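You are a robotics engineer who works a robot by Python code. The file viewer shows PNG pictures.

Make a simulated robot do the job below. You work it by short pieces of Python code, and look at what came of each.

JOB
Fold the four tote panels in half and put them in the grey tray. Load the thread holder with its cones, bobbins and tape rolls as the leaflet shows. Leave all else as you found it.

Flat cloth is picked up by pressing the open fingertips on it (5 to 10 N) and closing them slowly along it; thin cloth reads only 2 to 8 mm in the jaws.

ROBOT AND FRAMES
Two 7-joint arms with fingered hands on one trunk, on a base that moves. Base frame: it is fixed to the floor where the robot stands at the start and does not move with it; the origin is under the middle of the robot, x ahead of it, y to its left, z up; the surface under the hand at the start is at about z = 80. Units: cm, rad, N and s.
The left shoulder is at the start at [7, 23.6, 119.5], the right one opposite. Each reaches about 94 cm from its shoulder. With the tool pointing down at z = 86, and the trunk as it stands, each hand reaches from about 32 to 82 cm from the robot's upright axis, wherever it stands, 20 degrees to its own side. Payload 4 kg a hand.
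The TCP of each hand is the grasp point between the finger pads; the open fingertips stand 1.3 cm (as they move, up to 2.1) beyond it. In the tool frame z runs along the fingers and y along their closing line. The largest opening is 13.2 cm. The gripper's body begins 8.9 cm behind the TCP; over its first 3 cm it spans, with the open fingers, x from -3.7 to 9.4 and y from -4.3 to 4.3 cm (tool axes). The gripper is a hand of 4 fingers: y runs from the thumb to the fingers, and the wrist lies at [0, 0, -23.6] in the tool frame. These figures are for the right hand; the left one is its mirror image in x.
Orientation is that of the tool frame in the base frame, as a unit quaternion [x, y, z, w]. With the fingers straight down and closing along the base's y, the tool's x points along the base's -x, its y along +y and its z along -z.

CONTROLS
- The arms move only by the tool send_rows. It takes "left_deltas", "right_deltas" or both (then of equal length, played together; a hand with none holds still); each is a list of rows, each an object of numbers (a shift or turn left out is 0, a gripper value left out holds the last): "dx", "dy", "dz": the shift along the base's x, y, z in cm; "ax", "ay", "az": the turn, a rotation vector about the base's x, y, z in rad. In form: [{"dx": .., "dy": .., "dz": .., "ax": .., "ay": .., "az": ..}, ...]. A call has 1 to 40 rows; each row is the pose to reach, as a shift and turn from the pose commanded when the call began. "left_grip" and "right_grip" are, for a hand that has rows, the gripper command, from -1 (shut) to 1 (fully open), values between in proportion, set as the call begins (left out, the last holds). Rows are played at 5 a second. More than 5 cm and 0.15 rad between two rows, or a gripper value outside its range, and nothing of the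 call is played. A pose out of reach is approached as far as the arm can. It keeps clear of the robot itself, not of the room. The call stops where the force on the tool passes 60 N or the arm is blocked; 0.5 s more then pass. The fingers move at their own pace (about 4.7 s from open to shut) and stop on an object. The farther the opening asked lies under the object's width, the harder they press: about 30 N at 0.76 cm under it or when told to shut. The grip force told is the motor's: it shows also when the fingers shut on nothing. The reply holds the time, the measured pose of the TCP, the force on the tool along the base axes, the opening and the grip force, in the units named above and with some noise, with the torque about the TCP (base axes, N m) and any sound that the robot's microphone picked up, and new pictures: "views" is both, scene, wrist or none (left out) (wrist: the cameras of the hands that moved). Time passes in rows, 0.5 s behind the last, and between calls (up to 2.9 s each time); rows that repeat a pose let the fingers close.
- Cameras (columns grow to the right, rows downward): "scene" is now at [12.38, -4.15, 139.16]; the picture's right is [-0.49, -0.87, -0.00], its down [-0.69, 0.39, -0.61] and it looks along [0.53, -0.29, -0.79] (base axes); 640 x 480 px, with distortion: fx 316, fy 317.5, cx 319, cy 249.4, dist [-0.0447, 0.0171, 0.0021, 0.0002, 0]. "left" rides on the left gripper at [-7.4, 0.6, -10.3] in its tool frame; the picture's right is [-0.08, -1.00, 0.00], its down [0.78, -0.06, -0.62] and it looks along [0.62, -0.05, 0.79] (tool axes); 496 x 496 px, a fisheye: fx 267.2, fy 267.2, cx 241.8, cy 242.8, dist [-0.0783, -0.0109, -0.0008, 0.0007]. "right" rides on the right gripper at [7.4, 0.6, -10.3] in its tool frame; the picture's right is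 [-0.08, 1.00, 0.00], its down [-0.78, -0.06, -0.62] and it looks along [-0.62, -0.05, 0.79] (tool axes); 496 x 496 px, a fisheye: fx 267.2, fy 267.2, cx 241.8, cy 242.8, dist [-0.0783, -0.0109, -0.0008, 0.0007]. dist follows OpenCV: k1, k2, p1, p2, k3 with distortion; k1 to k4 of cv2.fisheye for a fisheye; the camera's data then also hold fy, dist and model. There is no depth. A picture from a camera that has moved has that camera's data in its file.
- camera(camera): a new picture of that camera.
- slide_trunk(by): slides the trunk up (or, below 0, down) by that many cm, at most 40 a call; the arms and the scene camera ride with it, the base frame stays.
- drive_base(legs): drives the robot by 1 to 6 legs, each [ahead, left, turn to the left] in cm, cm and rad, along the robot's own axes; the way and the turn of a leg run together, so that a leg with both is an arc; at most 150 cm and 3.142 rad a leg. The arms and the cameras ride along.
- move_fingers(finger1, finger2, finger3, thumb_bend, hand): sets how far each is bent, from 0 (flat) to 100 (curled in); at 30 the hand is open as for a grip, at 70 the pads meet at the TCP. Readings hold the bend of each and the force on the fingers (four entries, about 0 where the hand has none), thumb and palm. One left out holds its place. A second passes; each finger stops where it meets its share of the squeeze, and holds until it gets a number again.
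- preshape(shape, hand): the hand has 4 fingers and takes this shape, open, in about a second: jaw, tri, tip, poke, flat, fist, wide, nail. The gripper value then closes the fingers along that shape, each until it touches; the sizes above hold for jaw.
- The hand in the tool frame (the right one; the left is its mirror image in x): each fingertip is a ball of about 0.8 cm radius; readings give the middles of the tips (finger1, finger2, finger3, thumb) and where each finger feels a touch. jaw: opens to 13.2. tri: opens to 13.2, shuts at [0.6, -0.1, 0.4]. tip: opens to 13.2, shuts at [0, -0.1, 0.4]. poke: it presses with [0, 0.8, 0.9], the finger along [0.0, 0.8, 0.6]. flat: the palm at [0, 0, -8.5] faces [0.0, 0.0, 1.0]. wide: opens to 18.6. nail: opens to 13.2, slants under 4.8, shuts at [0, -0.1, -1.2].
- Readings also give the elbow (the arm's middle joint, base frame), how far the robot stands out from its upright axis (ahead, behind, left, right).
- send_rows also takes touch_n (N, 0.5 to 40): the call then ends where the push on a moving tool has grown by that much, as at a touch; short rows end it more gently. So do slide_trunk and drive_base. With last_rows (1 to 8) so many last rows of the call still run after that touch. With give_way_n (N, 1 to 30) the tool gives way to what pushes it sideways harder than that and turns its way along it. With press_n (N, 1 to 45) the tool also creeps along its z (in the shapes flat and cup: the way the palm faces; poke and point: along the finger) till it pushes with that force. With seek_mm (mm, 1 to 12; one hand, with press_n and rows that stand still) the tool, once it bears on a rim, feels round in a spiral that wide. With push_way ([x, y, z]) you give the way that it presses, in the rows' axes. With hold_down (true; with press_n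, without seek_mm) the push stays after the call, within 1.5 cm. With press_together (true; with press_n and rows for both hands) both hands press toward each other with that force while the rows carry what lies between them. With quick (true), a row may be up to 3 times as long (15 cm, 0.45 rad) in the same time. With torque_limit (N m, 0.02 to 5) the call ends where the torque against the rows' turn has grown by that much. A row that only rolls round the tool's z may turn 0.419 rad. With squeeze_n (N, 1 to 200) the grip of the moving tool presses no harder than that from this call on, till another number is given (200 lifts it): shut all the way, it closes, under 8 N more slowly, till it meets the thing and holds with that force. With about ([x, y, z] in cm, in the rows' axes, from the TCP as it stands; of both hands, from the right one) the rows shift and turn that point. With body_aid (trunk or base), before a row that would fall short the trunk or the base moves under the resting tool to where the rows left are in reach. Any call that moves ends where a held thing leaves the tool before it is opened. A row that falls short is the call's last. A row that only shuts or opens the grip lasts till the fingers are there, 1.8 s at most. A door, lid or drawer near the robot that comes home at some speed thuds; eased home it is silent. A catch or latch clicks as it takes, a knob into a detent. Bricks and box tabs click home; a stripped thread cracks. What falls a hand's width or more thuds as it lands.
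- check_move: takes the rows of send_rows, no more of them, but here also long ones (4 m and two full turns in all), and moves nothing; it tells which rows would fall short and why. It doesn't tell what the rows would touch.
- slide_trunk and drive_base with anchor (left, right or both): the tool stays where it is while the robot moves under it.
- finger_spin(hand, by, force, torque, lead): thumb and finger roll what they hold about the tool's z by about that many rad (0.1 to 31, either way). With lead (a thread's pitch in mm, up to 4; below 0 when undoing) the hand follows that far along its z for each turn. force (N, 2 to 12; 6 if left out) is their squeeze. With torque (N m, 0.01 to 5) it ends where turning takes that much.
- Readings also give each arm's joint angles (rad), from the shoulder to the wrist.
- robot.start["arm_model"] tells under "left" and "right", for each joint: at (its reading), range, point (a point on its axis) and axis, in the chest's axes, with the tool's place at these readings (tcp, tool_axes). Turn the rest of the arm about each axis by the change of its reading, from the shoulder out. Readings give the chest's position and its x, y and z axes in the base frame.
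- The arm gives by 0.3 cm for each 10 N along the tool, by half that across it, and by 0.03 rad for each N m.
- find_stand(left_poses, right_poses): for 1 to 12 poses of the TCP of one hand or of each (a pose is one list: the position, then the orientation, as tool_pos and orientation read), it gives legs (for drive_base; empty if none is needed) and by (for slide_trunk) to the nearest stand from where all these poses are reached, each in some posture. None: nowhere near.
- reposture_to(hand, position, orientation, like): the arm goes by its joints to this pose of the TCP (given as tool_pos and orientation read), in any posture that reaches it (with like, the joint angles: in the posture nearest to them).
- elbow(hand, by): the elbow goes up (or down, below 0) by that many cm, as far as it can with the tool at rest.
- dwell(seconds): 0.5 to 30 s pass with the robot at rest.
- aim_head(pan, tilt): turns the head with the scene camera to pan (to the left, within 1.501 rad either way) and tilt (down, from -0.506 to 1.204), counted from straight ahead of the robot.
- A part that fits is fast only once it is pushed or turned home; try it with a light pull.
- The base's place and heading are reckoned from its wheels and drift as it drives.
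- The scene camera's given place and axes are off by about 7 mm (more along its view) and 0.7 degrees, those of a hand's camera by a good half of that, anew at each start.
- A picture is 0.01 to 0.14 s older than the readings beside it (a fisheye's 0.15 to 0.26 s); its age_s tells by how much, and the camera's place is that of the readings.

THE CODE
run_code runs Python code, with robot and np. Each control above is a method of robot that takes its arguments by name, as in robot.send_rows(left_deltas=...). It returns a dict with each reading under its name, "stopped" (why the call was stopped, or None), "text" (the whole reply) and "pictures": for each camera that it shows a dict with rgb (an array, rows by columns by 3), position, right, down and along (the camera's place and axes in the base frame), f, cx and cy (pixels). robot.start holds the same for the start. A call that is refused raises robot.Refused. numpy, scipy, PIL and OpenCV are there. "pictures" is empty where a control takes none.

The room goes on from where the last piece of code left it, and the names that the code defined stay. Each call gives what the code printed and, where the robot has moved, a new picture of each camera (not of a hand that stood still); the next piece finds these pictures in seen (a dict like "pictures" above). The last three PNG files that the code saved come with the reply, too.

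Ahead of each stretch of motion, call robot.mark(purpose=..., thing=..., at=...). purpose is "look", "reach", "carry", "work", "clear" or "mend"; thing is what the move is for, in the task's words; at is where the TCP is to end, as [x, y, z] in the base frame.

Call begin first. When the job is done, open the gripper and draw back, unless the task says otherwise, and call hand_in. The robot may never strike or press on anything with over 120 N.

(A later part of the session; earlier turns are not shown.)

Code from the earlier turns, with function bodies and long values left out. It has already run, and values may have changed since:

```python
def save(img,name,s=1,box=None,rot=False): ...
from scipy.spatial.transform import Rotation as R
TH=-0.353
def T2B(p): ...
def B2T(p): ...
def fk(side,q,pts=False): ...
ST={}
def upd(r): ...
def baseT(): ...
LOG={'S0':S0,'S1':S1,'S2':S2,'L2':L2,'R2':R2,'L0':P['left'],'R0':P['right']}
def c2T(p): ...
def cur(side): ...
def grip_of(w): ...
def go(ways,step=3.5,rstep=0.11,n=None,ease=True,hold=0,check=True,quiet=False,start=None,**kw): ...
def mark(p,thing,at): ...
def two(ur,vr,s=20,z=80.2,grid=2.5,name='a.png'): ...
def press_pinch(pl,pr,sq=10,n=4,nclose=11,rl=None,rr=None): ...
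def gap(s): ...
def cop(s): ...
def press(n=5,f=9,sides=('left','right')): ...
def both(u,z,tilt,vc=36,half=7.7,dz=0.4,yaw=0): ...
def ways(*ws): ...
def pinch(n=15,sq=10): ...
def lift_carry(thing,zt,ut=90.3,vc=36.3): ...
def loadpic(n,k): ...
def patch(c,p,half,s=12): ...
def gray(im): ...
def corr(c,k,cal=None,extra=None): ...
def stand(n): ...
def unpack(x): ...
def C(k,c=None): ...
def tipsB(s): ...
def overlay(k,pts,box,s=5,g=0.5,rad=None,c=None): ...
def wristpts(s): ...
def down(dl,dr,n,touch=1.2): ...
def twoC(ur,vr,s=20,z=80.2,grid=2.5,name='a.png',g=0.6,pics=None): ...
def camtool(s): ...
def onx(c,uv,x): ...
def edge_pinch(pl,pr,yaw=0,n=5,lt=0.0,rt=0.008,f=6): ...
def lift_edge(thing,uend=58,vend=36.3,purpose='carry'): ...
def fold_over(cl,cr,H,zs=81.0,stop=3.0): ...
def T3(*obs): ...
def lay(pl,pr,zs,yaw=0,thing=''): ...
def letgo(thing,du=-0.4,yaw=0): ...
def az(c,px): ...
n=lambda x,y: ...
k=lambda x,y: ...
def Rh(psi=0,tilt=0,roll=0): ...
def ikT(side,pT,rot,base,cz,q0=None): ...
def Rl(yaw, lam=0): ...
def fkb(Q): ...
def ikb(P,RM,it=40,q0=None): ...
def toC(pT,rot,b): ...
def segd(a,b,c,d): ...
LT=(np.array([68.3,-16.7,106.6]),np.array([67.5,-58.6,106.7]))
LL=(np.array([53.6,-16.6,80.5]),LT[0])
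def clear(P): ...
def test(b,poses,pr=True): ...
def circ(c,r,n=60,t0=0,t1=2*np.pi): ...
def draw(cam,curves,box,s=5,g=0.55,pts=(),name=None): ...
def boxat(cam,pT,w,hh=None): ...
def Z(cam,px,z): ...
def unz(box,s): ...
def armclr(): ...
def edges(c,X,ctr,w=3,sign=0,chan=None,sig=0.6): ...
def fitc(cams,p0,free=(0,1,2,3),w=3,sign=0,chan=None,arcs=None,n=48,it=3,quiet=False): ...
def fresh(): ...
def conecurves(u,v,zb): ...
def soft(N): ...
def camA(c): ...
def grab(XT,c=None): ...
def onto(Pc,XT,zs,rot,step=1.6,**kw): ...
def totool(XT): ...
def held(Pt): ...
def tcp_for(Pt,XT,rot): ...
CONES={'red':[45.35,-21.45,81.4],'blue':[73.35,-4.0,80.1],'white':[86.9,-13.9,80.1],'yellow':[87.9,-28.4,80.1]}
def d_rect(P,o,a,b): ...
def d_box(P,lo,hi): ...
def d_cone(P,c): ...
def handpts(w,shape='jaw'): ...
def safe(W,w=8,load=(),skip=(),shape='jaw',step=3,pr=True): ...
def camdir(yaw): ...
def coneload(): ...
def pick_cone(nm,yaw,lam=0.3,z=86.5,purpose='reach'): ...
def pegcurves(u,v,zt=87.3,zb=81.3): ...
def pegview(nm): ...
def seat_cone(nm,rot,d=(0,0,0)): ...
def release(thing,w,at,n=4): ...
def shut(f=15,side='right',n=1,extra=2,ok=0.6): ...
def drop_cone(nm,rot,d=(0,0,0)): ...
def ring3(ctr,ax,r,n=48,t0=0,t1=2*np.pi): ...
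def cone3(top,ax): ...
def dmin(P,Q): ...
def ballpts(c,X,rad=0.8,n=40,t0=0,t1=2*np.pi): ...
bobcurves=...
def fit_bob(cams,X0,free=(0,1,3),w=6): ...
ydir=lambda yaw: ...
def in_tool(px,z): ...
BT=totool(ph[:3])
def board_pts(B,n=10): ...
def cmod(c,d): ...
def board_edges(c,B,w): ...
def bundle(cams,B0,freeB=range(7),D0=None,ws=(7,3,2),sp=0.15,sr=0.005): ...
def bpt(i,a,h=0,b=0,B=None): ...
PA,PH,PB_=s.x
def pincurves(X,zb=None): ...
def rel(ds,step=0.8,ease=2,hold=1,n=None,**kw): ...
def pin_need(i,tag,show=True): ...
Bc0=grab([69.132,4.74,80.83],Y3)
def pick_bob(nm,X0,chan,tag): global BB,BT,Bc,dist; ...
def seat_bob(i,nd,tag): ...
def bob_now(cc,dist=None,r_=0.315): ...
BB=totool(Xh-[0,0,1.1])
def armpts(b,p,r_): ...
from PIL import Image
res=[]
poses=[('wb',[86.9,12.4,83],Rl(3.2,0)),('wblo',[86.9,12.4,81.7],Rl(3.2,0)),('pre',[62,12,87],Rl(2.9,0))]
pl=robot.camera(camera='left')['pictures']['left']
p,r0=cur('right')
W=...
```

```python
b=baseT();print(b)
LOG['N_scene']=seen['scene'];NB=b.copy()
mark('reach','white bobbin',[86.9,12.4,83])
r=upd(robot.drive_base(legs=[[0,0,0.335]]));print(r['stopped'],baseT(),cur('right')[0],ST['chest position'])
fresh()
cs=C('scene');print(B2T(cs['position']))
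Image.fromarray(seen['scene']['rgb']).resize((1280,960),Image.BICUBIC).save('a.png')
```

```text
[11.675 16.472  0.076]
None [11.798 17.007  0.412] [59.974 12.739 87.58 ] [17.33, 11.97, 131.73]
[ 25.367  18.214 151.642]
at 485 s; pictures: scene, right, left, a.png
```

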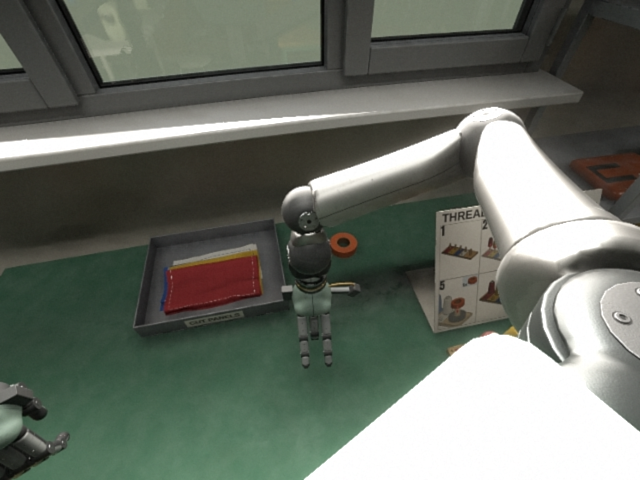

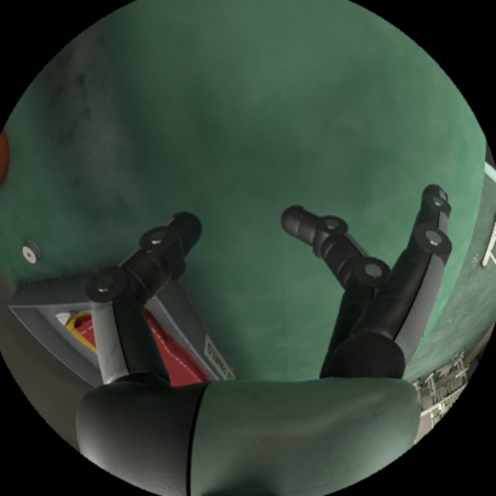

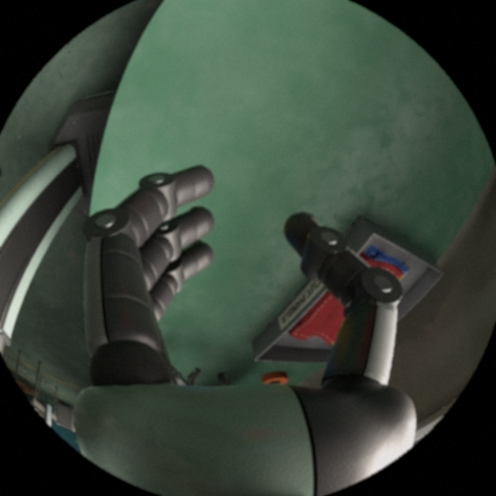

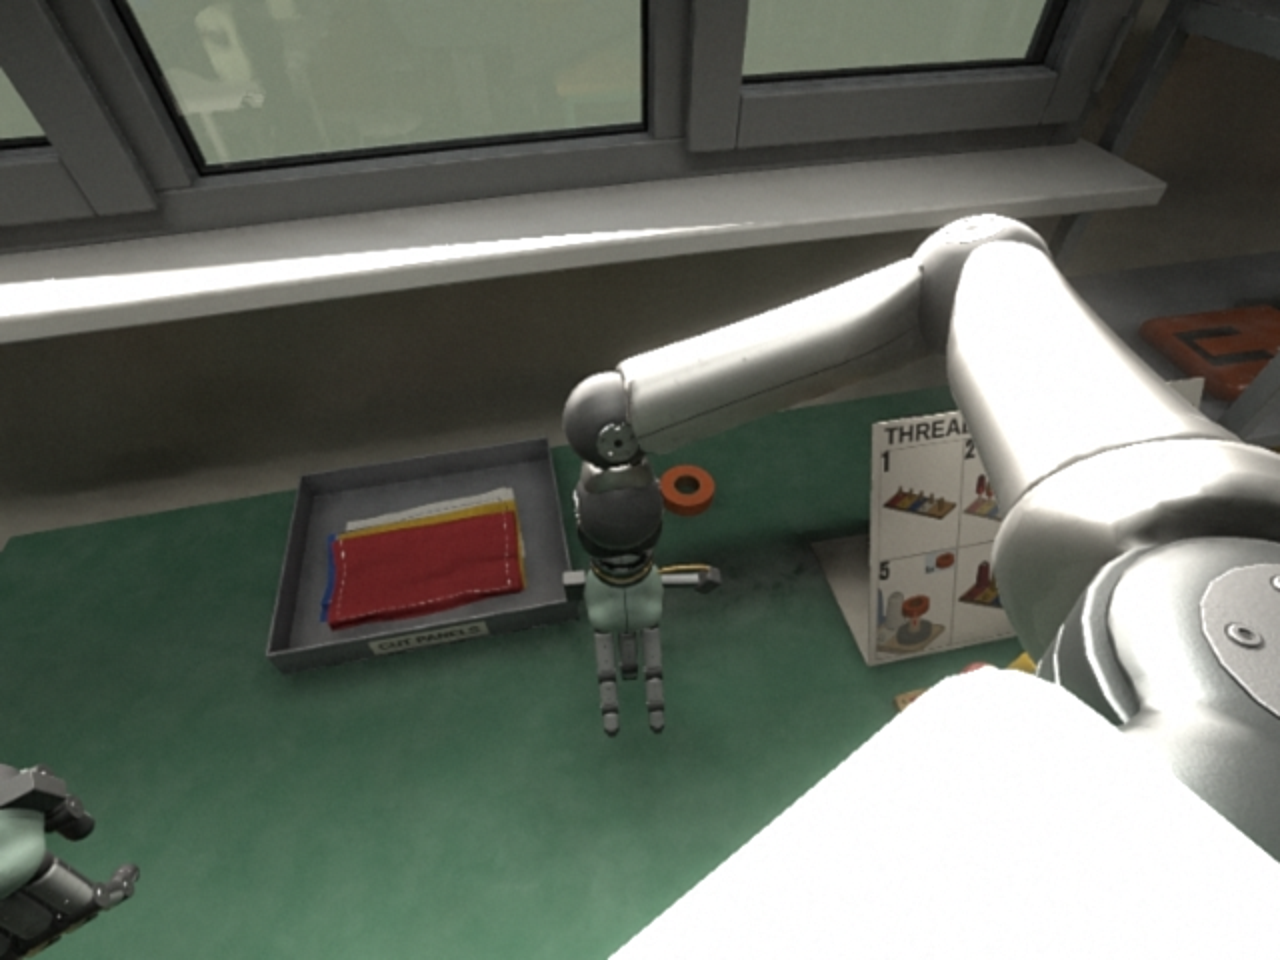

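```python
c=C('right');LOG['wb0']=seen['right']
print(Z(c,(29.5,254),80.85))
print(Z(C('scene',LOG['N_scene']),(211.5,271.5),81.0))
cs=C('scene')
for px in [(566/2,596/2),(548/2,440/2)]: print('rim',Z(cs,px,84.9))
draw(c,[np.array([[68.4,17.1,84.9],[98,17.1,84.9]])[0]+np.linspace(0,1,30)[:,None]*[29.6,0,0],np.array([68.4,17.1,80])+np.linspace(0,1,30)[:,None]*[29.6,0,0],circ([86.9,12.4,80.9],1.3)],(0,220,200,380),5,name='a.png')
```

```text
[86.497 15.57  80.85 ]
[86.947 12.123 81.   ]
rim [68.962 18.435 84.9  ]
rim [97.272 17.452 84.9  ]
at 485 s; pictures: a.png
```

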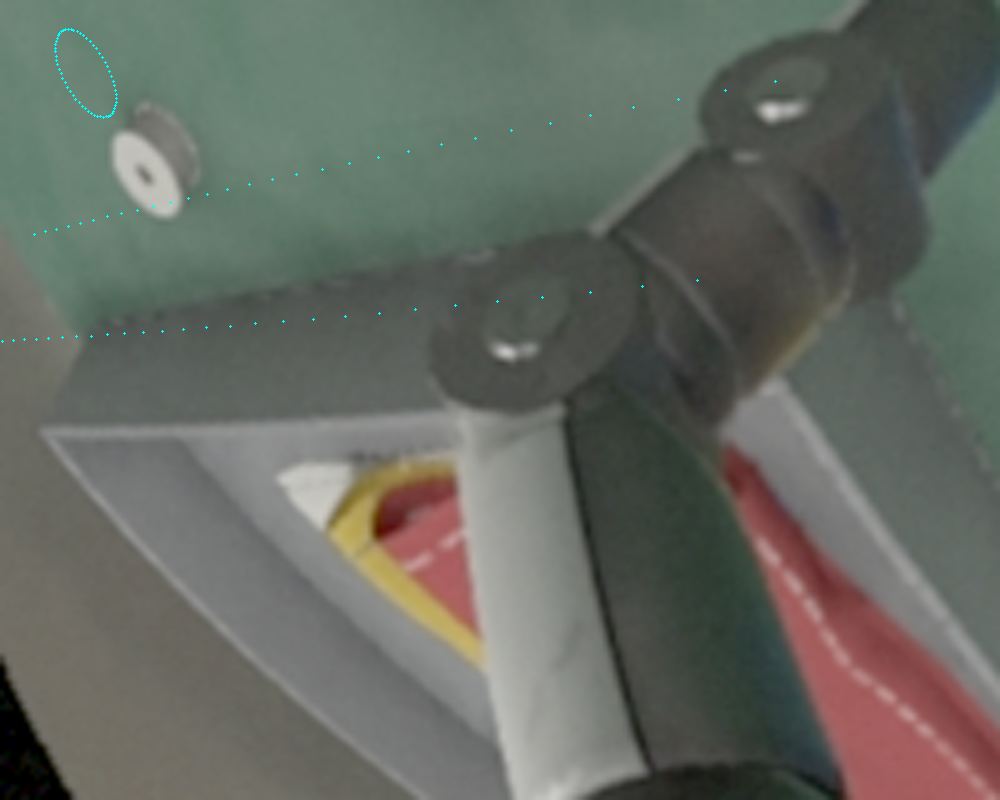

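```python
fresh();c=C('right');print(seen['right'].get('age_s'),ST['time_s'],baseT())
draw(c,[np.array([[68.4,17.1,84.9],[98,17.1,84.9]])[0]+np.linspace(0,1,30)[:,None]*[29.6,0,0],np.array([68.4,17.1,80])+np.linspace(0,1,30)[:,None]*[29.6,0,0],circ([86.9,12.4,80.9],1.3)],(0,220,200,380),5,name='a.png')
Image.fromarray(seen['scene']['rgb']).resize((1280,960),Image.BICUBIC).save('b.png')
```

```text
0.247 485.3 [11.798 17.007  0.412]
at 485 s; pictures: a.png, b.png
```

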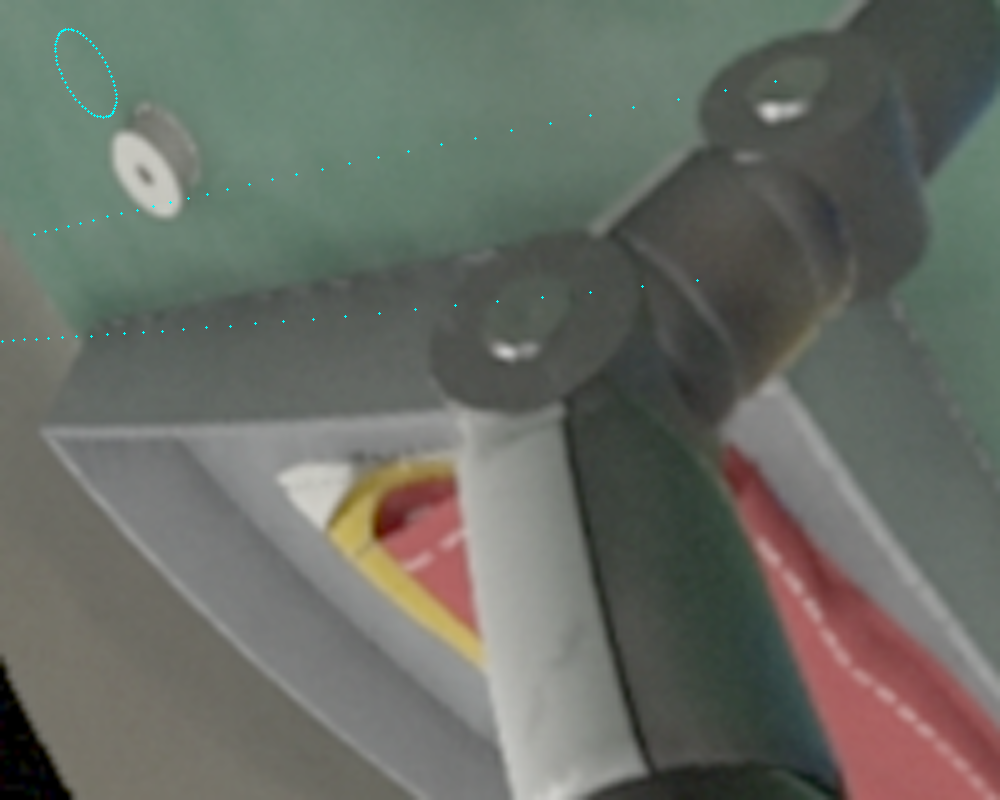

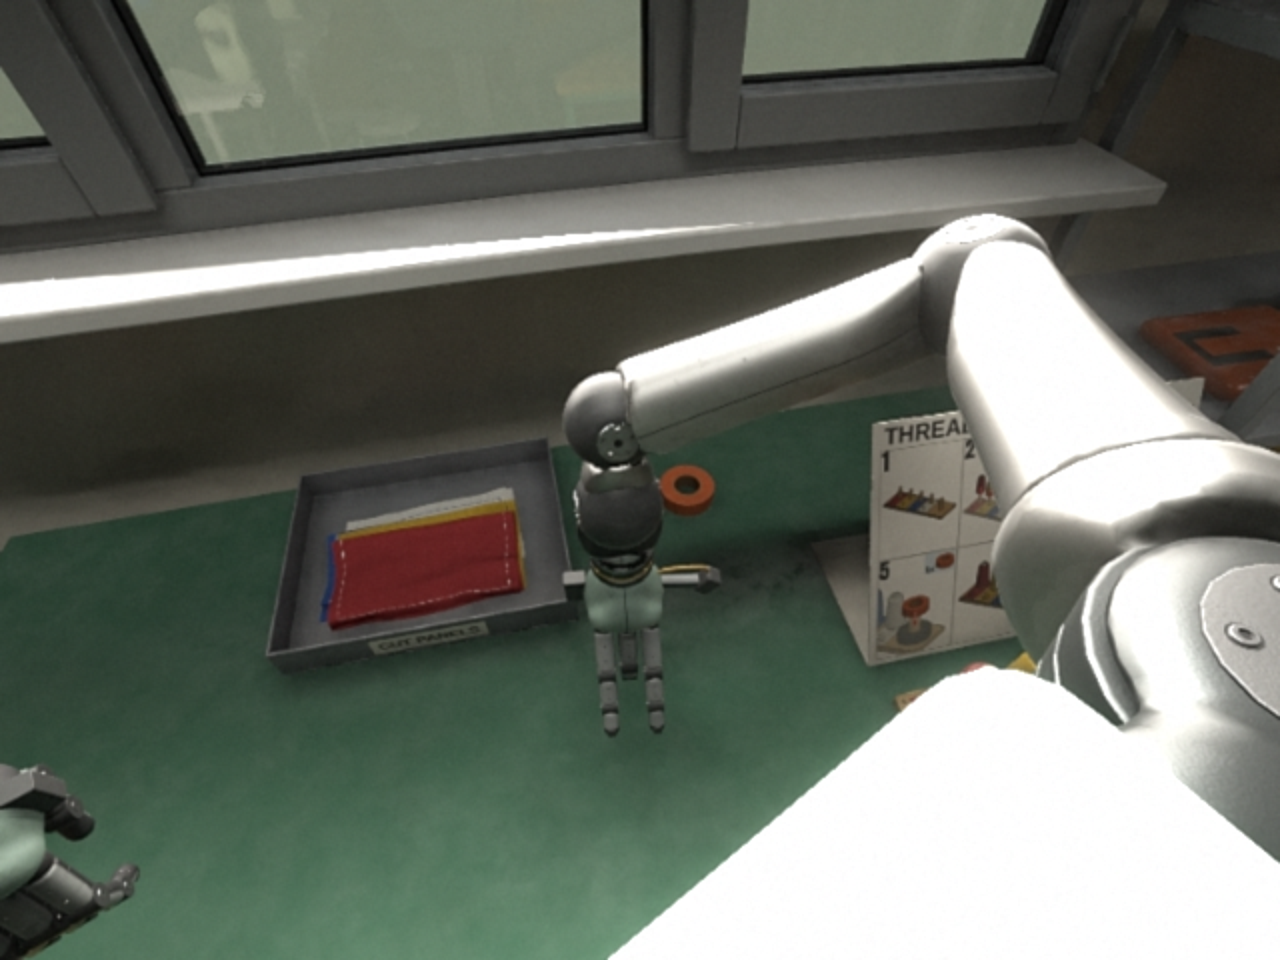

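```python
W=[([72,12.2,86.5],Rl(3.15,0)),([82,12.2,84.3],Rl(3.2,0))]
safe(W,4.1,shape='tip')
r=go({'right':W},ease=2,hold=1);fresh();print(armclr())
P=np.array([c2T(p) for p in fk('right',np.array(ST['right_joint angles']),True)]);print(np.round(P,1))
c=C('right');LOG['wb1']=seen['right']
draw(c,[np.array([68.4,17.1,84.9])+np.linspace(0,1,30)[:,None]*[29.6,0,0],np.array([68.4,17.1,80])+np.linspace(0,1,30)[:,None]*[29.6,0,0],circ([86.9,12.4,80.9],1.3)],(60,120,300,360),4,name='a.png')
```

```text
rows 9 margin 0.27 {'sill': (5.8, 8, 30), 'tray': (2.1, 6, 1), 'table': (3.0, 8, 4)}
  > right joints allow a turn about the tool's z of: [4.014, -2.618]
right T [82.094 12.086 84.21 ] F [-0.015 -0.538  0.1  ] w 4.03 gf 0.1 ff [0.0, 0.1, 0.0, 0.0, 0.0, 0.1] q [ 1.449  0.586 -1.923  1.056 -1.148  0.11  -0.703]
([17.8, 5.3, 60.9], array([ 62.,  -5., 127.]))
[[ 24.7   5.1 131.7]
 [ 27.6  -1.7 131.7]
 [ 37.8  -3.5 130.7]
 [ 62.   -5.  127. ]
 [ 81.   12.7 116. ]
 [ 81.7  12.2 108.2]
 [ 81.8  12.2 102.7]
 [ 81.9  12.2  84.6]]
at 488 s; pictures: scene, right, a.png
```

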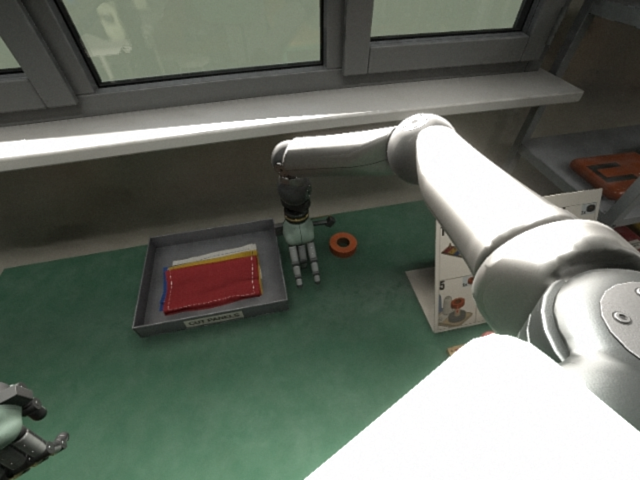

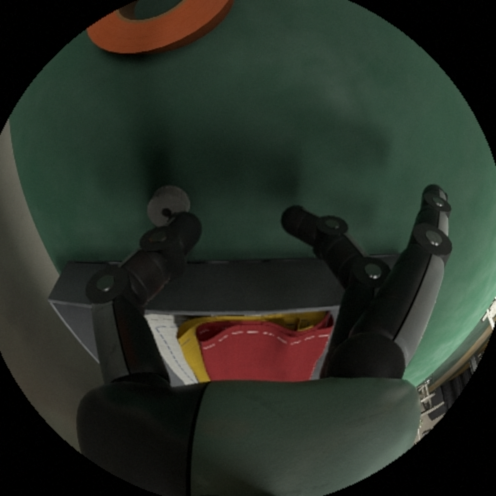

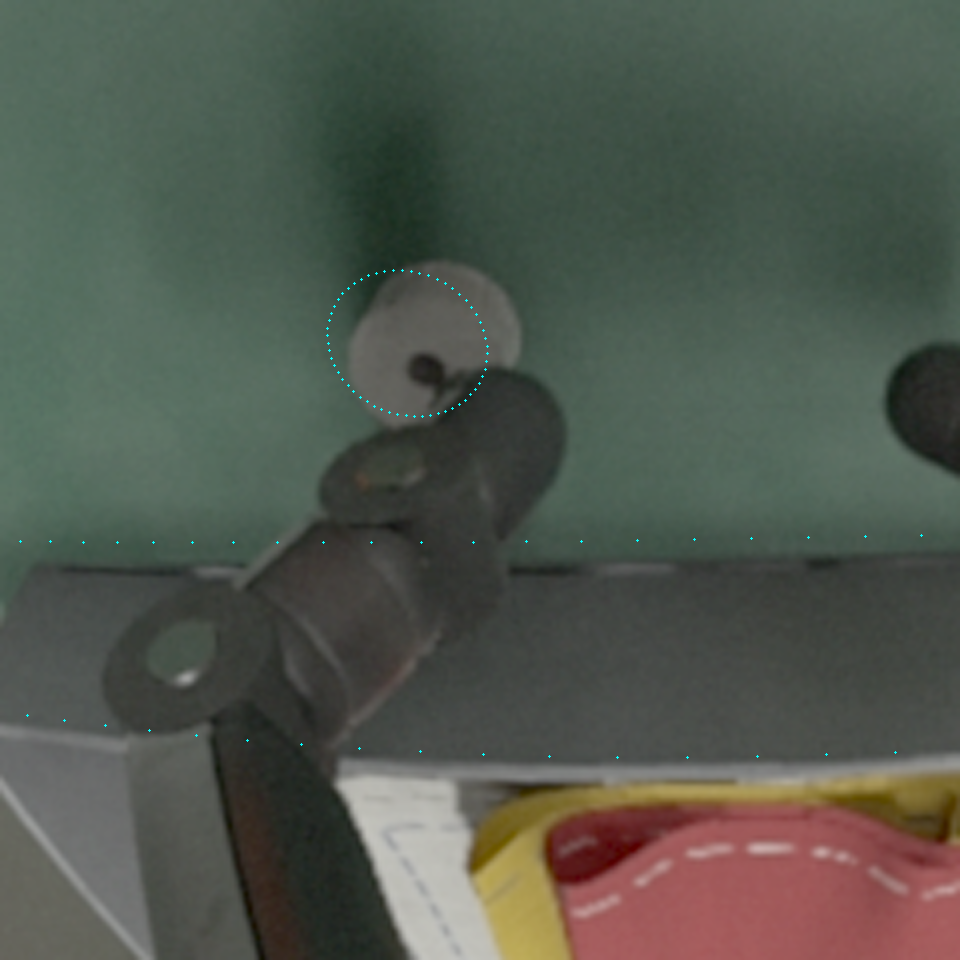

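```python
X0=Z(c,(166.25,212.25),80.85);print(X0)
p,r0=cur('right')
d=X0-B2T(c['position']+camA(c)@Bc0);print(d,p+d)
tgt=p+d;tgt[2]=83.05
r=go({'right':[(tgt+[-0.6,0,0.6],r0),(tgt,r0)]},step=1.0,ease=2,hold=1,touch_n=4);fresh();print(armclr())
P=np.array([c2T(p) for p in fk('right',np.array(ST['right_joint angles']),True)]);print(np.round(P[4],1))
c=C('right');LOG['wb2']=seen['right']
draw(c,bobcurves(X0),(165,130,325,290),6,name='a.png')
```

```text
[86.651 12.893 80.85 ]
[ 4.513  0.534 -2.472] [86.606 12.62  81.738]
  > right joints allow a turn about the tool's z of: [4.538, -2.443]
right T [86.579 12.524 83.1  ] F [-0.237 -0.514  0.6  ] w 4.03 gf 0.1 ff [0.0, 0.0, 0.0, 0.1, 0.1, 0.0] q [ 1.405  0.389 -2.009  0.634 -1.131  0.295 -0.867]
([20.2, 1.8, 67.6], array([ 62.,   2., 125.]))
[ 84.6  14.3 114.5]
at 491 s; pictures: scene, right, a.png
```

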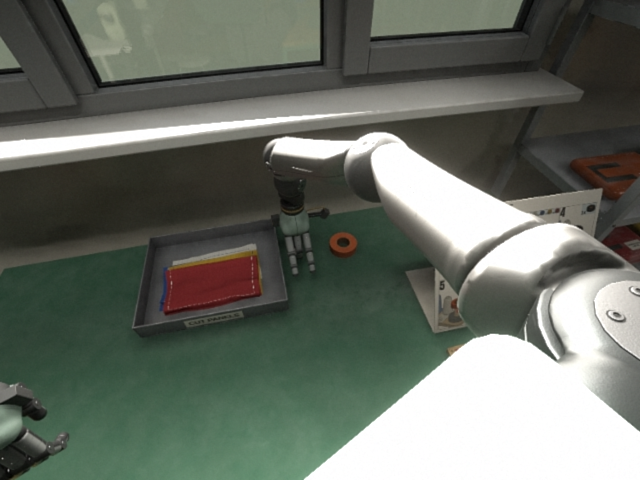

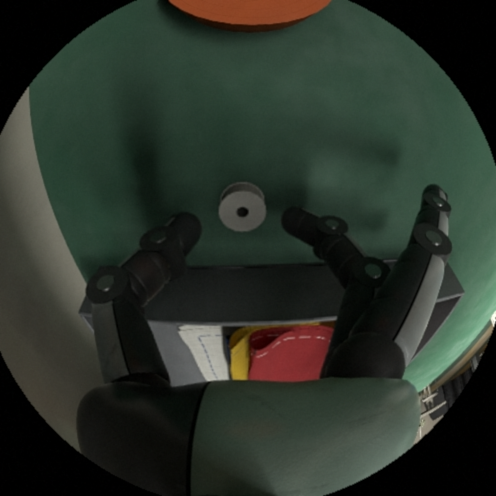

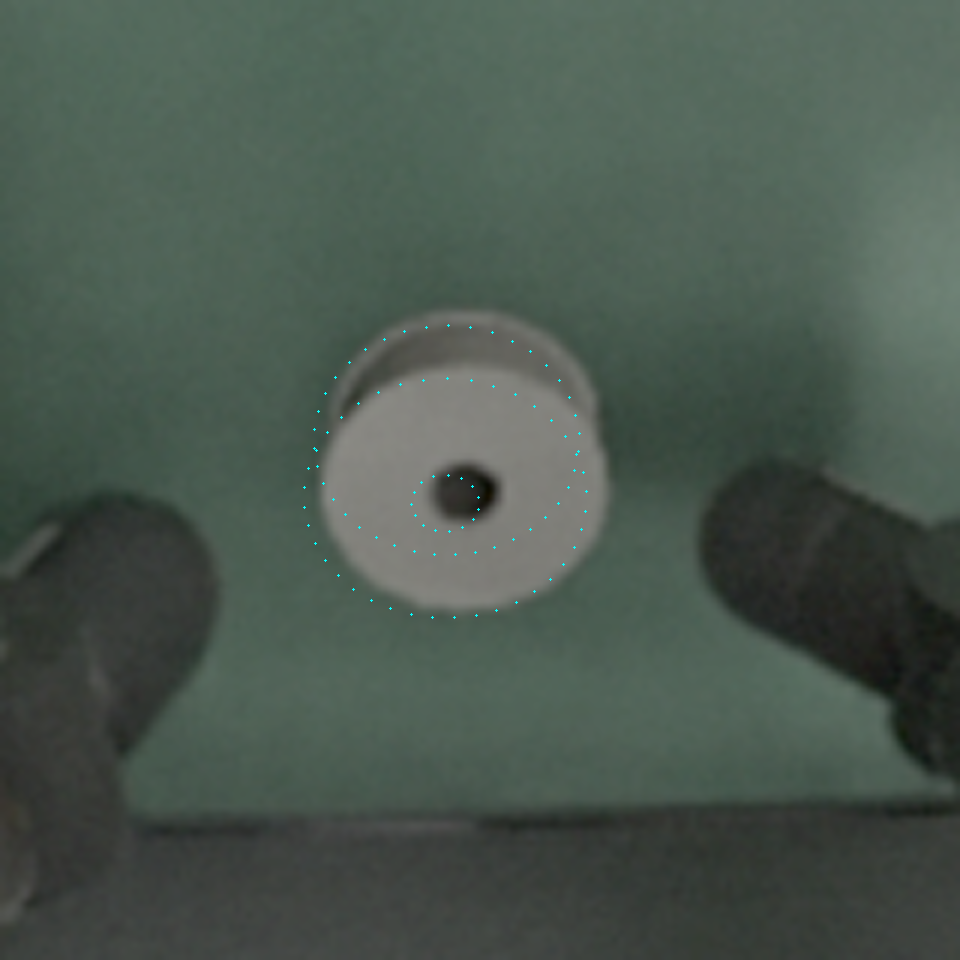

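```python
X0=Z(c,(165+463/6,130+491/6),80.9);print(X0)
pick_bob('white',X0,None,'wb3')
print(BT,BB,cur('right')[0])
```

```text
[86.458 12.759 80.9  ]
fit [86.465 12.748 80.9    0.316] med res px 0.07
fit [86.469 12.751 80.9    1.303] med res px 0.06
by size [86.466 12.768 80.868] by height [86.466 12.779 80.85 ]
move [-0.174 -0.015 -1.364]
STOPPED: stopped in row 6 (right hand): the force on the tool changed by as much as was asked; the commanded pose now lies on the row's line, as far along as the tool got
  > right joints allow a turn about the tool's z of: [4.538, -2.443]
  > stopped in row 6 (right hand): the force on the tool changed by as much as was asked; the commanded pose now lies on the row's line, as far along as the tool got
right T [86.404 12.534 81.73 ] F [-0.356 -0.77   1.6  ] w 4.12 gf 0.0 ff [0.0, 1.0, 0.1, 0.1, 0.0, 0.0] q [ 1.377  0.365 -2.023  0.588 -1.11   0.311 -0.876]
  > right joints allow a turn about the tool's z of: [4.538, -2.443]
right T [86.455 12.542 81.7  ] F [ 1.743 -0.104  3.7  ] w 2.12 gf 8.3 ff [0.1, 6.4, 0.0, 0.0, 9.5, 0.1] q [ 1.377  0.37  -2.018  0.597 -1.107  0.302 -0.873]
[[2.36, 7.92, 0.38], [0.02, 1.71, 0.54], [-2.32, 8.34, 0.21], [0.05, -2.04, 0.27]] [None, [-0.09, 1.17, 0.52], None, [0.06, -1.57, 0.68]]
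in hand [-0.085 -0.815 13.486] 0.3194071356029515
[-0.313 -0.012  0.639] [-0.316 -0.009  1.739] [86.455 12.542 81.7  ]
at 496 s; pictures: scene, right, a.png
```

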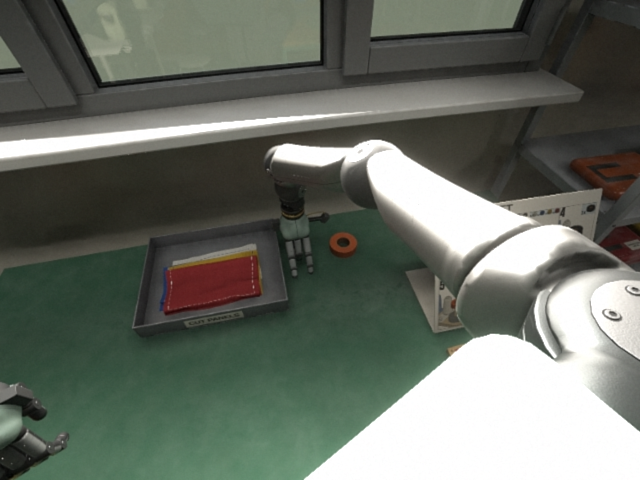

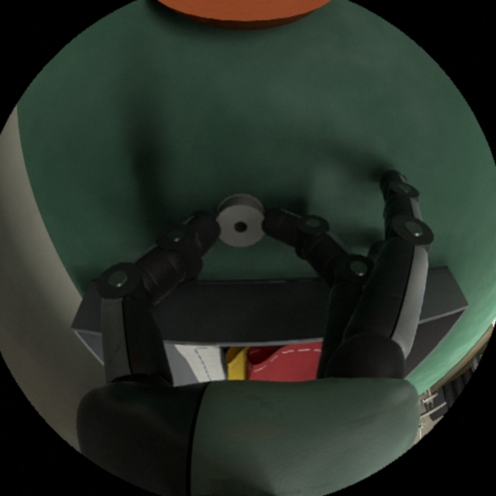

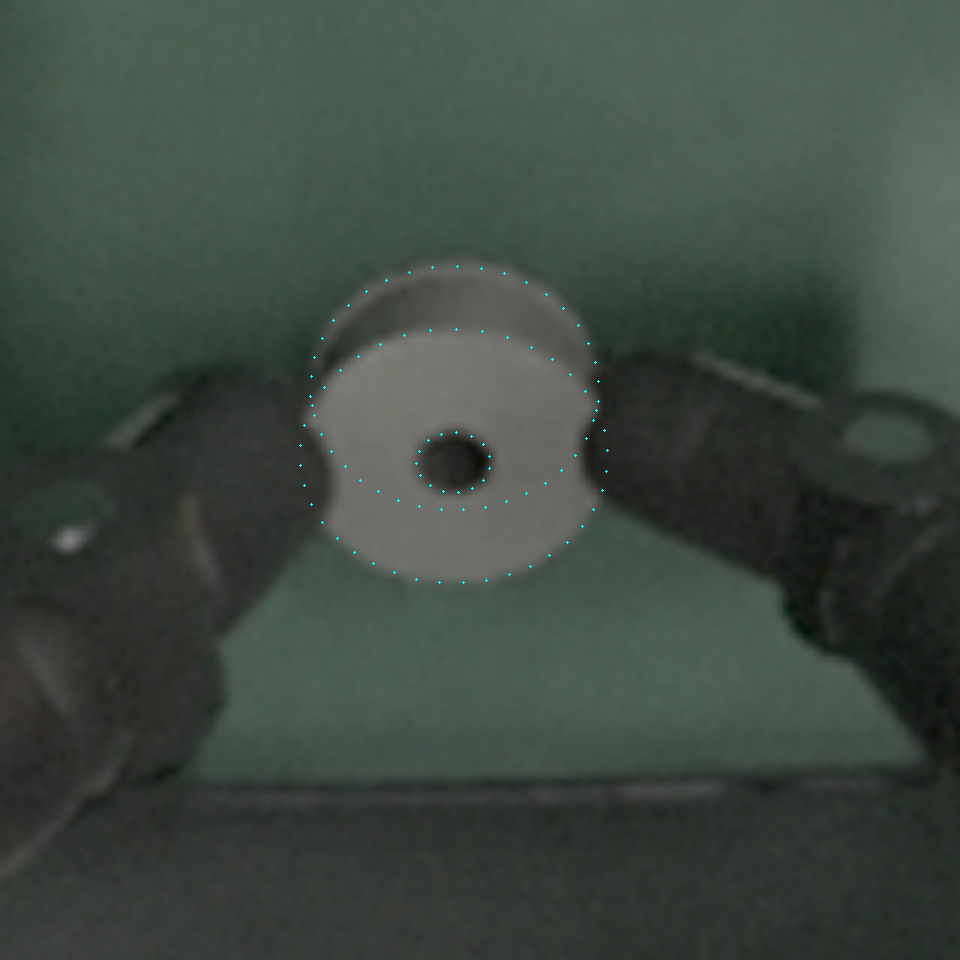

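```python
poses=[('pin',[38.3,-44.6,83.4],Rl(2.3,0)),('pinup',[38.3,-44.6,97],Rl(2.3,0)),('x1',[53,-8,96.5],Rl(1.9,0)),('x2',[53,-18,96.5],Rl(1.9,0)),('x3',[52,-30,96.5],Rl(2.0,0)),('x4',[46,-42,96.5],Rl(2.3,0)),
('blk',[88.7,-42,81.8],Rl(1.4,0.17)),('blk2',[84,-25,84],Rl(1.5,0.17)),('blk3',[78,-5,86],Rl(1.5,0.1)),('org',[86.4,-1.8,81.8],Rl(1.57,0.15)),('post',[42.3,-54,93],Rl(2.8,0.17)),('postlo',[42.3,-54,83],Rl(2.8,0.17))]
res=[]
for cz in (132,138,144):
 for u0 in (13,15,17):
  for v0 in (-4,0,4,8,12):
    for h in (0.0,0.1,0.2,0.3,0.4):
        b=(u0,v0,h,cz)
        X=[toC(p,r_,b) for _,p,r_ in poses];Q,e,m,P=ikb(np.array([x[0] for x in X]),np.array([x[1] for x in X]),60)
        Rb=R.from_rotvec([0,0,TH+b[2]]).as_matrix();c_=T2B([b[0],b[1],b[3]])+Rb@np.array([0.53,0.1,0])
        mm=m.min(1)-0.1*e;cl=np.array([clear(B2T(P[i]@Rb.T+c_)) for i in range(len(poses))])
        res.append((round(float(mm.min()),2),poses[mm.argmin()][0],b,cl.min(0),poses[cl[:,0].argmin()][0]))
res.sort(key=lambda x:-x[0])
for cz in (132,138,144):
    for r_ in [x for x in res if x[2][3]==cz][:8]: print(r_)
```

```text
(0.07, 'x1', (15, 8, 0.2, 132), array([ 3.1,  5. , 27.5]), 'blk')
(0.06, 'pinup', (13, 0, 0.2, 132), array([ 4.5,  5.6, 27.4]), 'blk')
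(0.06, 'x2', (17, 4, 0.1, 132), array([ 5.5,  4.6, 27.5]), 'blk')
(0.05, 'x2', (13, 0, 0.3, 132), array([ 6.1,  4.2, 26.9]), 'blk')
(0.05, 'x2', (13, 4, 0.3, 132), array([ 4.9,  5.1, 27.5]), 'blk')
(0.05, 'x2', (15, 4, 0.2, 132), array([ 5.3,  4.8, 27.5]), 'blk')
(0.04, 'pinup', (15, 0, 0.1, 132), array([ 4.6,  5.5, 27.4]), 'blk')
(0.03, 'blk', (13, 8, 0.3, 132), array([ 2.4,  5. , 27.5]), 'blk')
(0.15, 'blk', (13, 0, 0.3, 138), array([ 4.4,  6.2, 26.8]), 'blk')
(0.13, 'pinup', (15, 0, 0.2, 138), array([ 4.9,  6.3, 26.3]), 'blk')
(0.11, 'x2', (13, 4, 0.4, 138), array([ 4.3,  4.8, 27.2]), 'blk')
(0.11, 'pinup', (17, 0, 0.1, 138), array([ 5.1,  6.1, 26.1]), 'blk')
(0.1, 'x2', (13, 0, 0.4, 138), array([ 6.5,  4.9, 26.4]), 'blk')
(0.1, 'x2', (15, 0, 0.3, 138), array([ 7. ,  4.5, 25.7]), 'blk')
(0.1, 'x2', (15, 4, 0.3, 138), array([ 5.3,  4.7, 27.5]), 'blk')
(0.1, 'x2', (17, 0, 0.2, 138), array([ 7.1,  4.2, 25.3]), 'blk2')
(0.18, 'x2', (15, 0, 0.4, 144), array([ 5.6,  5. , 25.7]), 'blk')
(0.18, 'x2', (17, 0, 0.3, 144), array([ 6.6,  5. , 25. ]), 'blk')
(0.17, 'pinup', (15, -4, 0.4, 144), array([ 7.1,  5.1, 23.7]), 'blk2')
(0.14, 'pinup', (17, -4, 0.3, 144), array([ 7.1,  4.5, 22.3]), 'blk2')
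(0.14, 'x3', (17, -4, 0.4, 144), array([ 7.1,  4.3, 22.5]), 'blk2')
(0.14, 'x2', (17, 4, 0.4, 144), array([ 6.2,  4.4, 27.3]), 'blk')
(0.13, 'x2', (17, 0, 0.4, 144), array([ 7.1,  4.5, 24.8]), 'blk2')
(-0.02, 'org', (13, -4, 0.4, 144), array([ 4.5,  7.4, 24.9]), 'blk')
at 496 s; pictures: none, as the robot has not moved
```

```python
print(np.round(handpts(2.1,'tip'),1));print(np.round(handpts(10.5,'tri'),1))
TP=np.array([42.3,-54.])
def d_cyl(X,c,r,z0,z1):
    dr=np.linalg.norm(X[:,:2]-np.array(c)[:2],axis=1)-r;dz=np.maximum(z0-X[:,2],X[:,2]-z1)
    return np.where((dr>0)&(dz>0),np.hypot(dr,dz),np.maximum(dr,dz))
def sim(b,W,w=8,shape='jaw',load=(),q=None,step=2.5,skip=(),pr=True):
    HP=np.vstack([handpts(w,shape)]+[np.array(load)]*(len(load)>0));out={};mm=(9,0,0)
    Rb=R.from_rotvec([0,0,TH+b[2]]).as_matrix();c_=T2B([b[0],b[1],b[3]])+Rb@np.array([0.53,0.1,0])
    pts=[]
    for j,((pa,ra),(pb,rb)) in enumerate(zip(W[:-1],W[1:])):
        pa=np.array(pa,float);pb=np.array(pb,float);dv=(rb*ra.inv()).as_rotvec();n=int(max(np.linalg.norm(pb-pa)/step,np.linalg.norm(dv)/0.1,1))+1
        for t in np.linspace(0,1,n+1)[(j>0):]: pts.append((j+t,pa+t*(pb-pa),R.from_rotvec(dv*t)*ra))
    for i,(t,p,ro) in enumerate(pts):
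        a,m_=toC(p,ro,b);q,e,m,P=ikb(a[None],m_[None],60) if q is None else ikb(a[None],m_[None],12,q)
        if m.min()-0.1*e[0]<mm[0]: mm=(round(float(m.min()-0.1*e[0]),2),round(float(t),1),int(m[0].argmin()+1))
        P=B2T(P[0]@Rb.T+c_);s=np.linspace(0,1,9)[:,None]
        X=np.vstack([p+B2T(ro.apply(HP[:,:3])),P[3]+s*(P[4]-P[3]),P[2]+s*(P[3]-P[2])]);rad=np.r_[HP[:,3],[4.5]*9,[6.5]*9]
        D_={'leaflet':d_rect(X,LL[0],LL[1]-LL[0],LT[1]-LT[0]),'flap':d_box(X,[53.6,-58.6,80],[73.8,-16.6,80.5]),'sill':d_box(X,[91.3,-80,115.7],[110,120,119.5]),'shelf':d_box(X,[68,-170,0],[110,-70,190]),'tray':d_box(X,[68.4,17.1,80],[98,54.5,84.9]),'table':X[:,2]-80,'post':d_cyl(X,TP,1.7,80,88.4),'prop':d_rect(X,np.array([68.2,-24.5,106.6]),np.array([5.4,0,-26.4]),np.array([-0.6,-27,0]))}
        for nm,cc in CONES.items(): D_[nm]=d_cone(X,cc)
        for nm,v in D_.items():
            j=(v-rad).argmin()
            if nm not in skip and (nm not in out or (v-rad)[j]<out[nm][0]): out[nm]=(round(float((v-rad)[j]),1),round(float(t),1),int(j))
    if pr: print('margin',mm,{k_:v for k_,v in out.items() if v[0]<8},'q end',np.round(q[0],1))
    return q
def ride(p,r_,b0,b1):
    d=b1[2]-b0[2];Rz=R.from_rotvec([0,0,d]);return np.r_[b1[0],b1[1],0]+Rz.apply(np.array(p,float)-[b0[0],b0[1],0]),Rz*r_
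b0=tuple(baseT())+(131.7,);S2=(14.5,3.5,0.22,131.7);p,r0=cur('right')
W1=[(p,r0),(p+[-0.5,0,1.3],r0),([78,11,86],Rl(3.1,0)),([64,4,93],Rl(2.8,0)),([55,-6,98],Rl(2.5,0))]
q=sim(b0,W1,2.1,'tip',q=np.array([ST['right_joint angles']]))
for t in (0.25,0.5,0.75,1):
    bt=np.array(b0)+t*(np.array(S2)-b0);w_=ride(*W1[-1],b0,bt);print(np.round(w_[0],1),end=' ');sim(bt,[w_,w_],2.1,'tip',q=q)
q=sim(S2,[w_,([42,-40,97.5],Rl(2.3,0)),([38.1,-44.6,94],Rl(2.3,0)),([38.3,-44.6,86.2],Rl(2.3,0)),([38.3,-44.6,83.4],Rl(2.3,0))],2.1,'tip',q=q)
q=sim(S2,[([38.3,-44.6,83.4],Rl(2.3,0)),([38.1,-44.6,95],Rl(2.3,0)),([44,-38,97.5],Rl(2.2,0)),([53,-27,97],Rl(2.0,-0.1)),([54,-14,95],Rl(1.8,-0.1)),([60,-3,92],Rl(1.6,0)),([76,-2,89],Rl(1.5,0.1)),([85,-14,87],Rl(1.45,0.17)),([87,-30,86],Rl(1.45,0.17)),([88.7,-42,85],Rl(1.45,0.17)),([88.7,-42,81.8],Rl(1.45,0.17))],13,'tri',q=q)
```

```text
[[ -2.3  10.3  -1.2   0.9]
 [ -2.3   7.7   0.4   0.8]
 [ -2.3   8.3  -3.2   1.1]
 [ -2.3   5.8  -6.    1.1]
 [  0.    1.8   0.5   0.8]
 [  0.    3.6  -1.6   1. ]
 [  0.    4.2  -4.5   1.1]
 [  2.3  10.3  -1.2   0.9]
 [  2.3   7.7   0.4   0.8]
 [  2.3   8.3  -3.2   1.1]
 [  2.3   5.8  -6.    1.1]
 [  0.   -2.1   0.4   0.8]
 [  0.   -3.8  -1.6   1. ]
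 [  0.   -4.2  -4.5   1.2]
 [  0.    0.  -12.5   4.3]
 [  0.    2.8  -9.5   2. ]
 [  0.   -2.8  -9.5   2. ]
 [  8.    0.6 -10.6   1.9]
 [  5.5   0.6 -11.5   1.3]
 [ -5.3   0.  -13.5   1.6]
 [  0.    0.  -18.    4.2]
 [  0.    0.  -23.6   4.8]]
[[ -2.3  10.3  -1.2   0.9]
 [ -2.3   7.7   0.4   0.8]
 [ -2.3   8.3  -3.2   1.1]
 [ -2.3   5.8  -6.    1.1]
 [  0.    6.    0.5   0.8]
 [  0.    7.2  -1.6   1. ]
 [  0.    6.   -4.5   1.1]
 [  2.3   6.    0.5   0.8]
 [  2.3   7.2  -1.6   1. ]
 [  2.3   6.   -4.5   1.1]
 [  0.   -6.2   0.4   0.8]
 [  0.   -7.4  -1.6   1. ]
 [  0.   -6.   -4.5   1.2]
 [  0.    0.  -12.5   4.3]
 [  0.    2.8  -9.5   2. ]
 [  0.   -2.8  -9.5   2. ]
 [  8.    0.6 -10.6   1.9]
 [  5.5   0.6 -11.5   1.3]
 [ -5.3   0.  -13.5   1.6]
 [  0.    0.  -18.    4.2]
 [  0.    0.  -23.6   4.8]]
margin (-0.04, 4.0, 5) {'sill': (2.8, 0.5, 30), 'tray': (1.6, 0.0, 2), 'table': (0.4, 0.0, 4)} q end [ 2.1  1.6 -2.2  2.4 -1.5 -0.1  0.3]
[ 54.5 -11.4  98. ] margin (-0.04, 1.0, 5) {'leaflet': (5.6, 0.0, 12)} q end [ 2.   1.6 -2.1  2.4 -1.5 -0.1  0.3]
[ 53.9 -16.8  98. ] margin (-0.04, 1.0, 5) {'leaflet': (5.6, 1.0, 12), 'red': (7.8, 1.0, 8)} q end [ 2.   1.6 -2.1  2.4 -1.5 -0.1  0.3]
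[ 53.3 -22.1  98. ] margin (-0.04, 1.0, 5) {'leaflet': (6.2, 1.0, 12), 'red': (4.6, 1.0, 8)} q end [ 2.   1.6 -2.1  2.4 -1.5 -0.1  0.3]
[ 52.5 -27.3  98. ] margin (-0.04, 1.0, 5) {'leaflet': (6.8, 0.0, 12), 'red': (4.2, 0.0, 8), 'yellow': (5.8, 0.0, 8)} q end [ 2.   1.6 -2.1  2.4 -1.5 -0.1  0.3]
margin (-0.04, 0.0, 5) {'leaflet': (6.8, 0.0, 12), 'table': (2.1, 4.0, 4), 'post': (3.5, 4.0, 13), 'red': (4.2, 0.3, 1), 'blue': (3.7, 0.7, 11), 'white': (2.3, 4.0, 13), 'yellow': (4.0, 0.4, 4)} q end [ 0.9  2.  -1.9  2.2 -0.6 -0.2 -0.5]
margin (-0.1, 2.8, 5) {'leaflet': (1.7, 4.7, 11), 'sill': (4.0, 9.0, 29), 'table': (0.1, 10.0, 7), 'post': (0.7, 0.0, 11), 'prop': (4.4, 7.7, 16), 'red': (3.5, 3.0, 7), 'blue': (4.5, 0.0, 18), 'white': (2.6, 0.0, 12), 'yellow': (3.5, 2.3, 1)} q end [ 1.3  0.7 -2.2  0.4 -0.8  0.5  0.4]
at 496 s; pictures: none, as the robot has not moved
```

```python
p,r0=cur('right')
Xh,_=bob_now(C('right'));BB=totool(Xh-[0,0,1.1])
W=[(p+[-0.1,0,1.0],r0),(p+[-3,-0.3,2.6],r0),([74,11.5,86.8],Rl(3.05,0)),([57,7,88],Rl(2.7,0))]
safe(W,2.1,shape='tip')
print(ride(*W[-1],baseT(),NB)[0])
mark('carry','white bobbin',[38.3,-44.6,83.4])
r=go({'right':W});assert not r['stopped'] and ST['right_width']>1.8
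r=upd(robot.drive_base(legs=[[0,0,-0.335]]));print(r['stopped'],baseT(),cur('right')[0],ST['right_width'])
```

```text
rows 13 margin 0.32 {'sill': (2.0, 0, 30), 'tray': (1.9, 0, 1), 'table': (1.8, 0, 4)}
[51.05 -7.88 88.  ]
  > right joints allow a turn about the tool's z of: [2.618, -3.316]
right T [56.847  6.909 87.94 ] F [ 0.114 -0.598  0.2  ] w 2.09 gf 8.3 ff [0.0, 6.9, 0.0, 0.0, 6.8, 0.1] q [ 1.368  1.051 -1.78   2.19  -1.304 -0.3    0.384]
None [12.058 17.082  0.068] [50.883 -7.48  87.97 ] 2.09
at 500 s; pictures: scene, right, left
```

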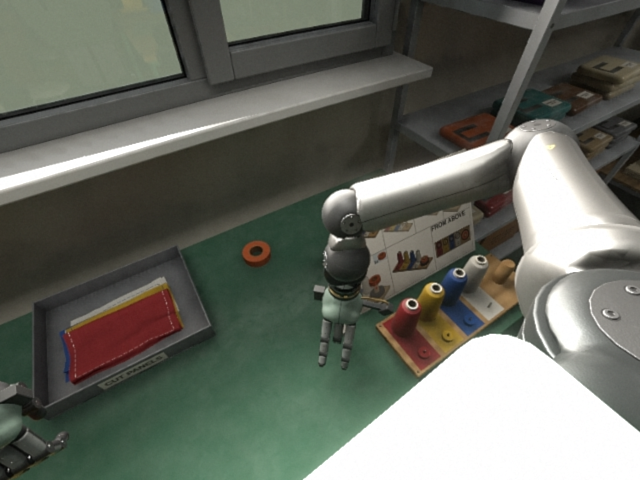

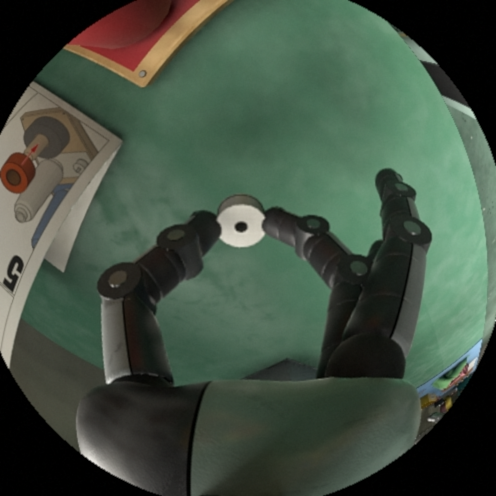

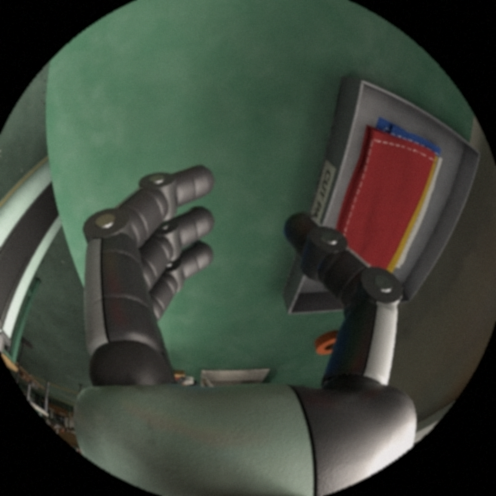

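```python
import cv2
def shiftchk(pa,pb,pts):
    ga,gb=[cv2.cvtColor(x['rgb'],cv2.COLOR_RGB2GRAY) for x in (pa,pb)]
    P0=np.array([q_[:2] for q_ in pts],np.float32);P1,st,er=cv2.calcOpticalFlowPyrLK(ga,gb,P0,None,winSize=(15,15),maxLevel=2)
    for a,b_,q_ in zip(P0,P1,pts): print(np.round(Z(C('scene',pb),b_,q_[2])-Z(C('scene',pa),a,q_[2]),2))
shiftchk(LOG['N_scene'],seen['scene'],[(411,304,92.8),(436,289,92.8),(460,274,92.8),(258,251,82),(424,354,82.5)])
rot=Rl(2.35,0);tg=tcp_for(BB,bpt(3,PA,PH)+[0,0,1.0]-np.array([-0.07,0.15,0.1]),rot);print(tg)
W=[([43.5,-10,87.9],rot),([36.6,-19,87.9],rot),([36.7,-30,87.5],rot),([37.3,-40,87.2],rot),(tg,rot)]
safe(W,2.1,shape='tip');sim(tuple(baseT())+(131.7,),[cur('right')]+W+[(tg-[0,0,2.9],rot)],2.1,'tip',q=np.array([ST['right_joint angles']]))
r=go({'right':W},ease=2,hold=1)
nd=pin_need(3,'wb4')
```

```text
[-0.01 -0.03  0.  ]
[-0.02 -0.03 -0.  ]
[ 0.   -0.03 -0.  ]
[ -1.3 -13.9   0. ]
[-0.01 -0.01  0.  ]
[ 38.226 -44.628  86.282]
rows 18 margin 0.03 {'leaflet': (7.6, 0, 12), 'table': (5.0, 17, 4), 'red': (2.5, 6, 12), 'blue': (2.8, 12, 12), 'white': (2.1, 16, 13), 'yellow': (3.0, 9, 12)}
margin (0.05, 1.8, 4) {'leaflet': (6.8, 0.0, 12), 'table': (2.1, 6.0, 4), 'post': (3.6, 6.0, 13), 'red': (1.3, 1.6, 12), 'blue': (2.7, 3.4, 12), 'white': (2.0, 4.5, 13), 'yellow': (2.9, 2.6, 12)} q end [ 1.2  1.8 -1.9  1.7 -0.9 -0.  -0.8]
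  > right joints allow a turn about the tool's z of: [4.014, -2.269]
right T [ 38.3   -44.685  86.21 ] F [-0.415 -0.899  0.4  ] w 2.09 gf 7.8 ff [0.0, 6.8, 0.0, 0.0, 6.8, 0.0] q [ 1.243  1.885 -1.84   1.784 -0.979 -0.021 -0.834]
n [71] med px 0.08
cam corr [ 0.018  0.193 -0.015  0.005  0.002  0.004] hole r 0.313 need [-0.026 -0.024 -0.831]
at 504 s; pictures: scene, right, a.png
```

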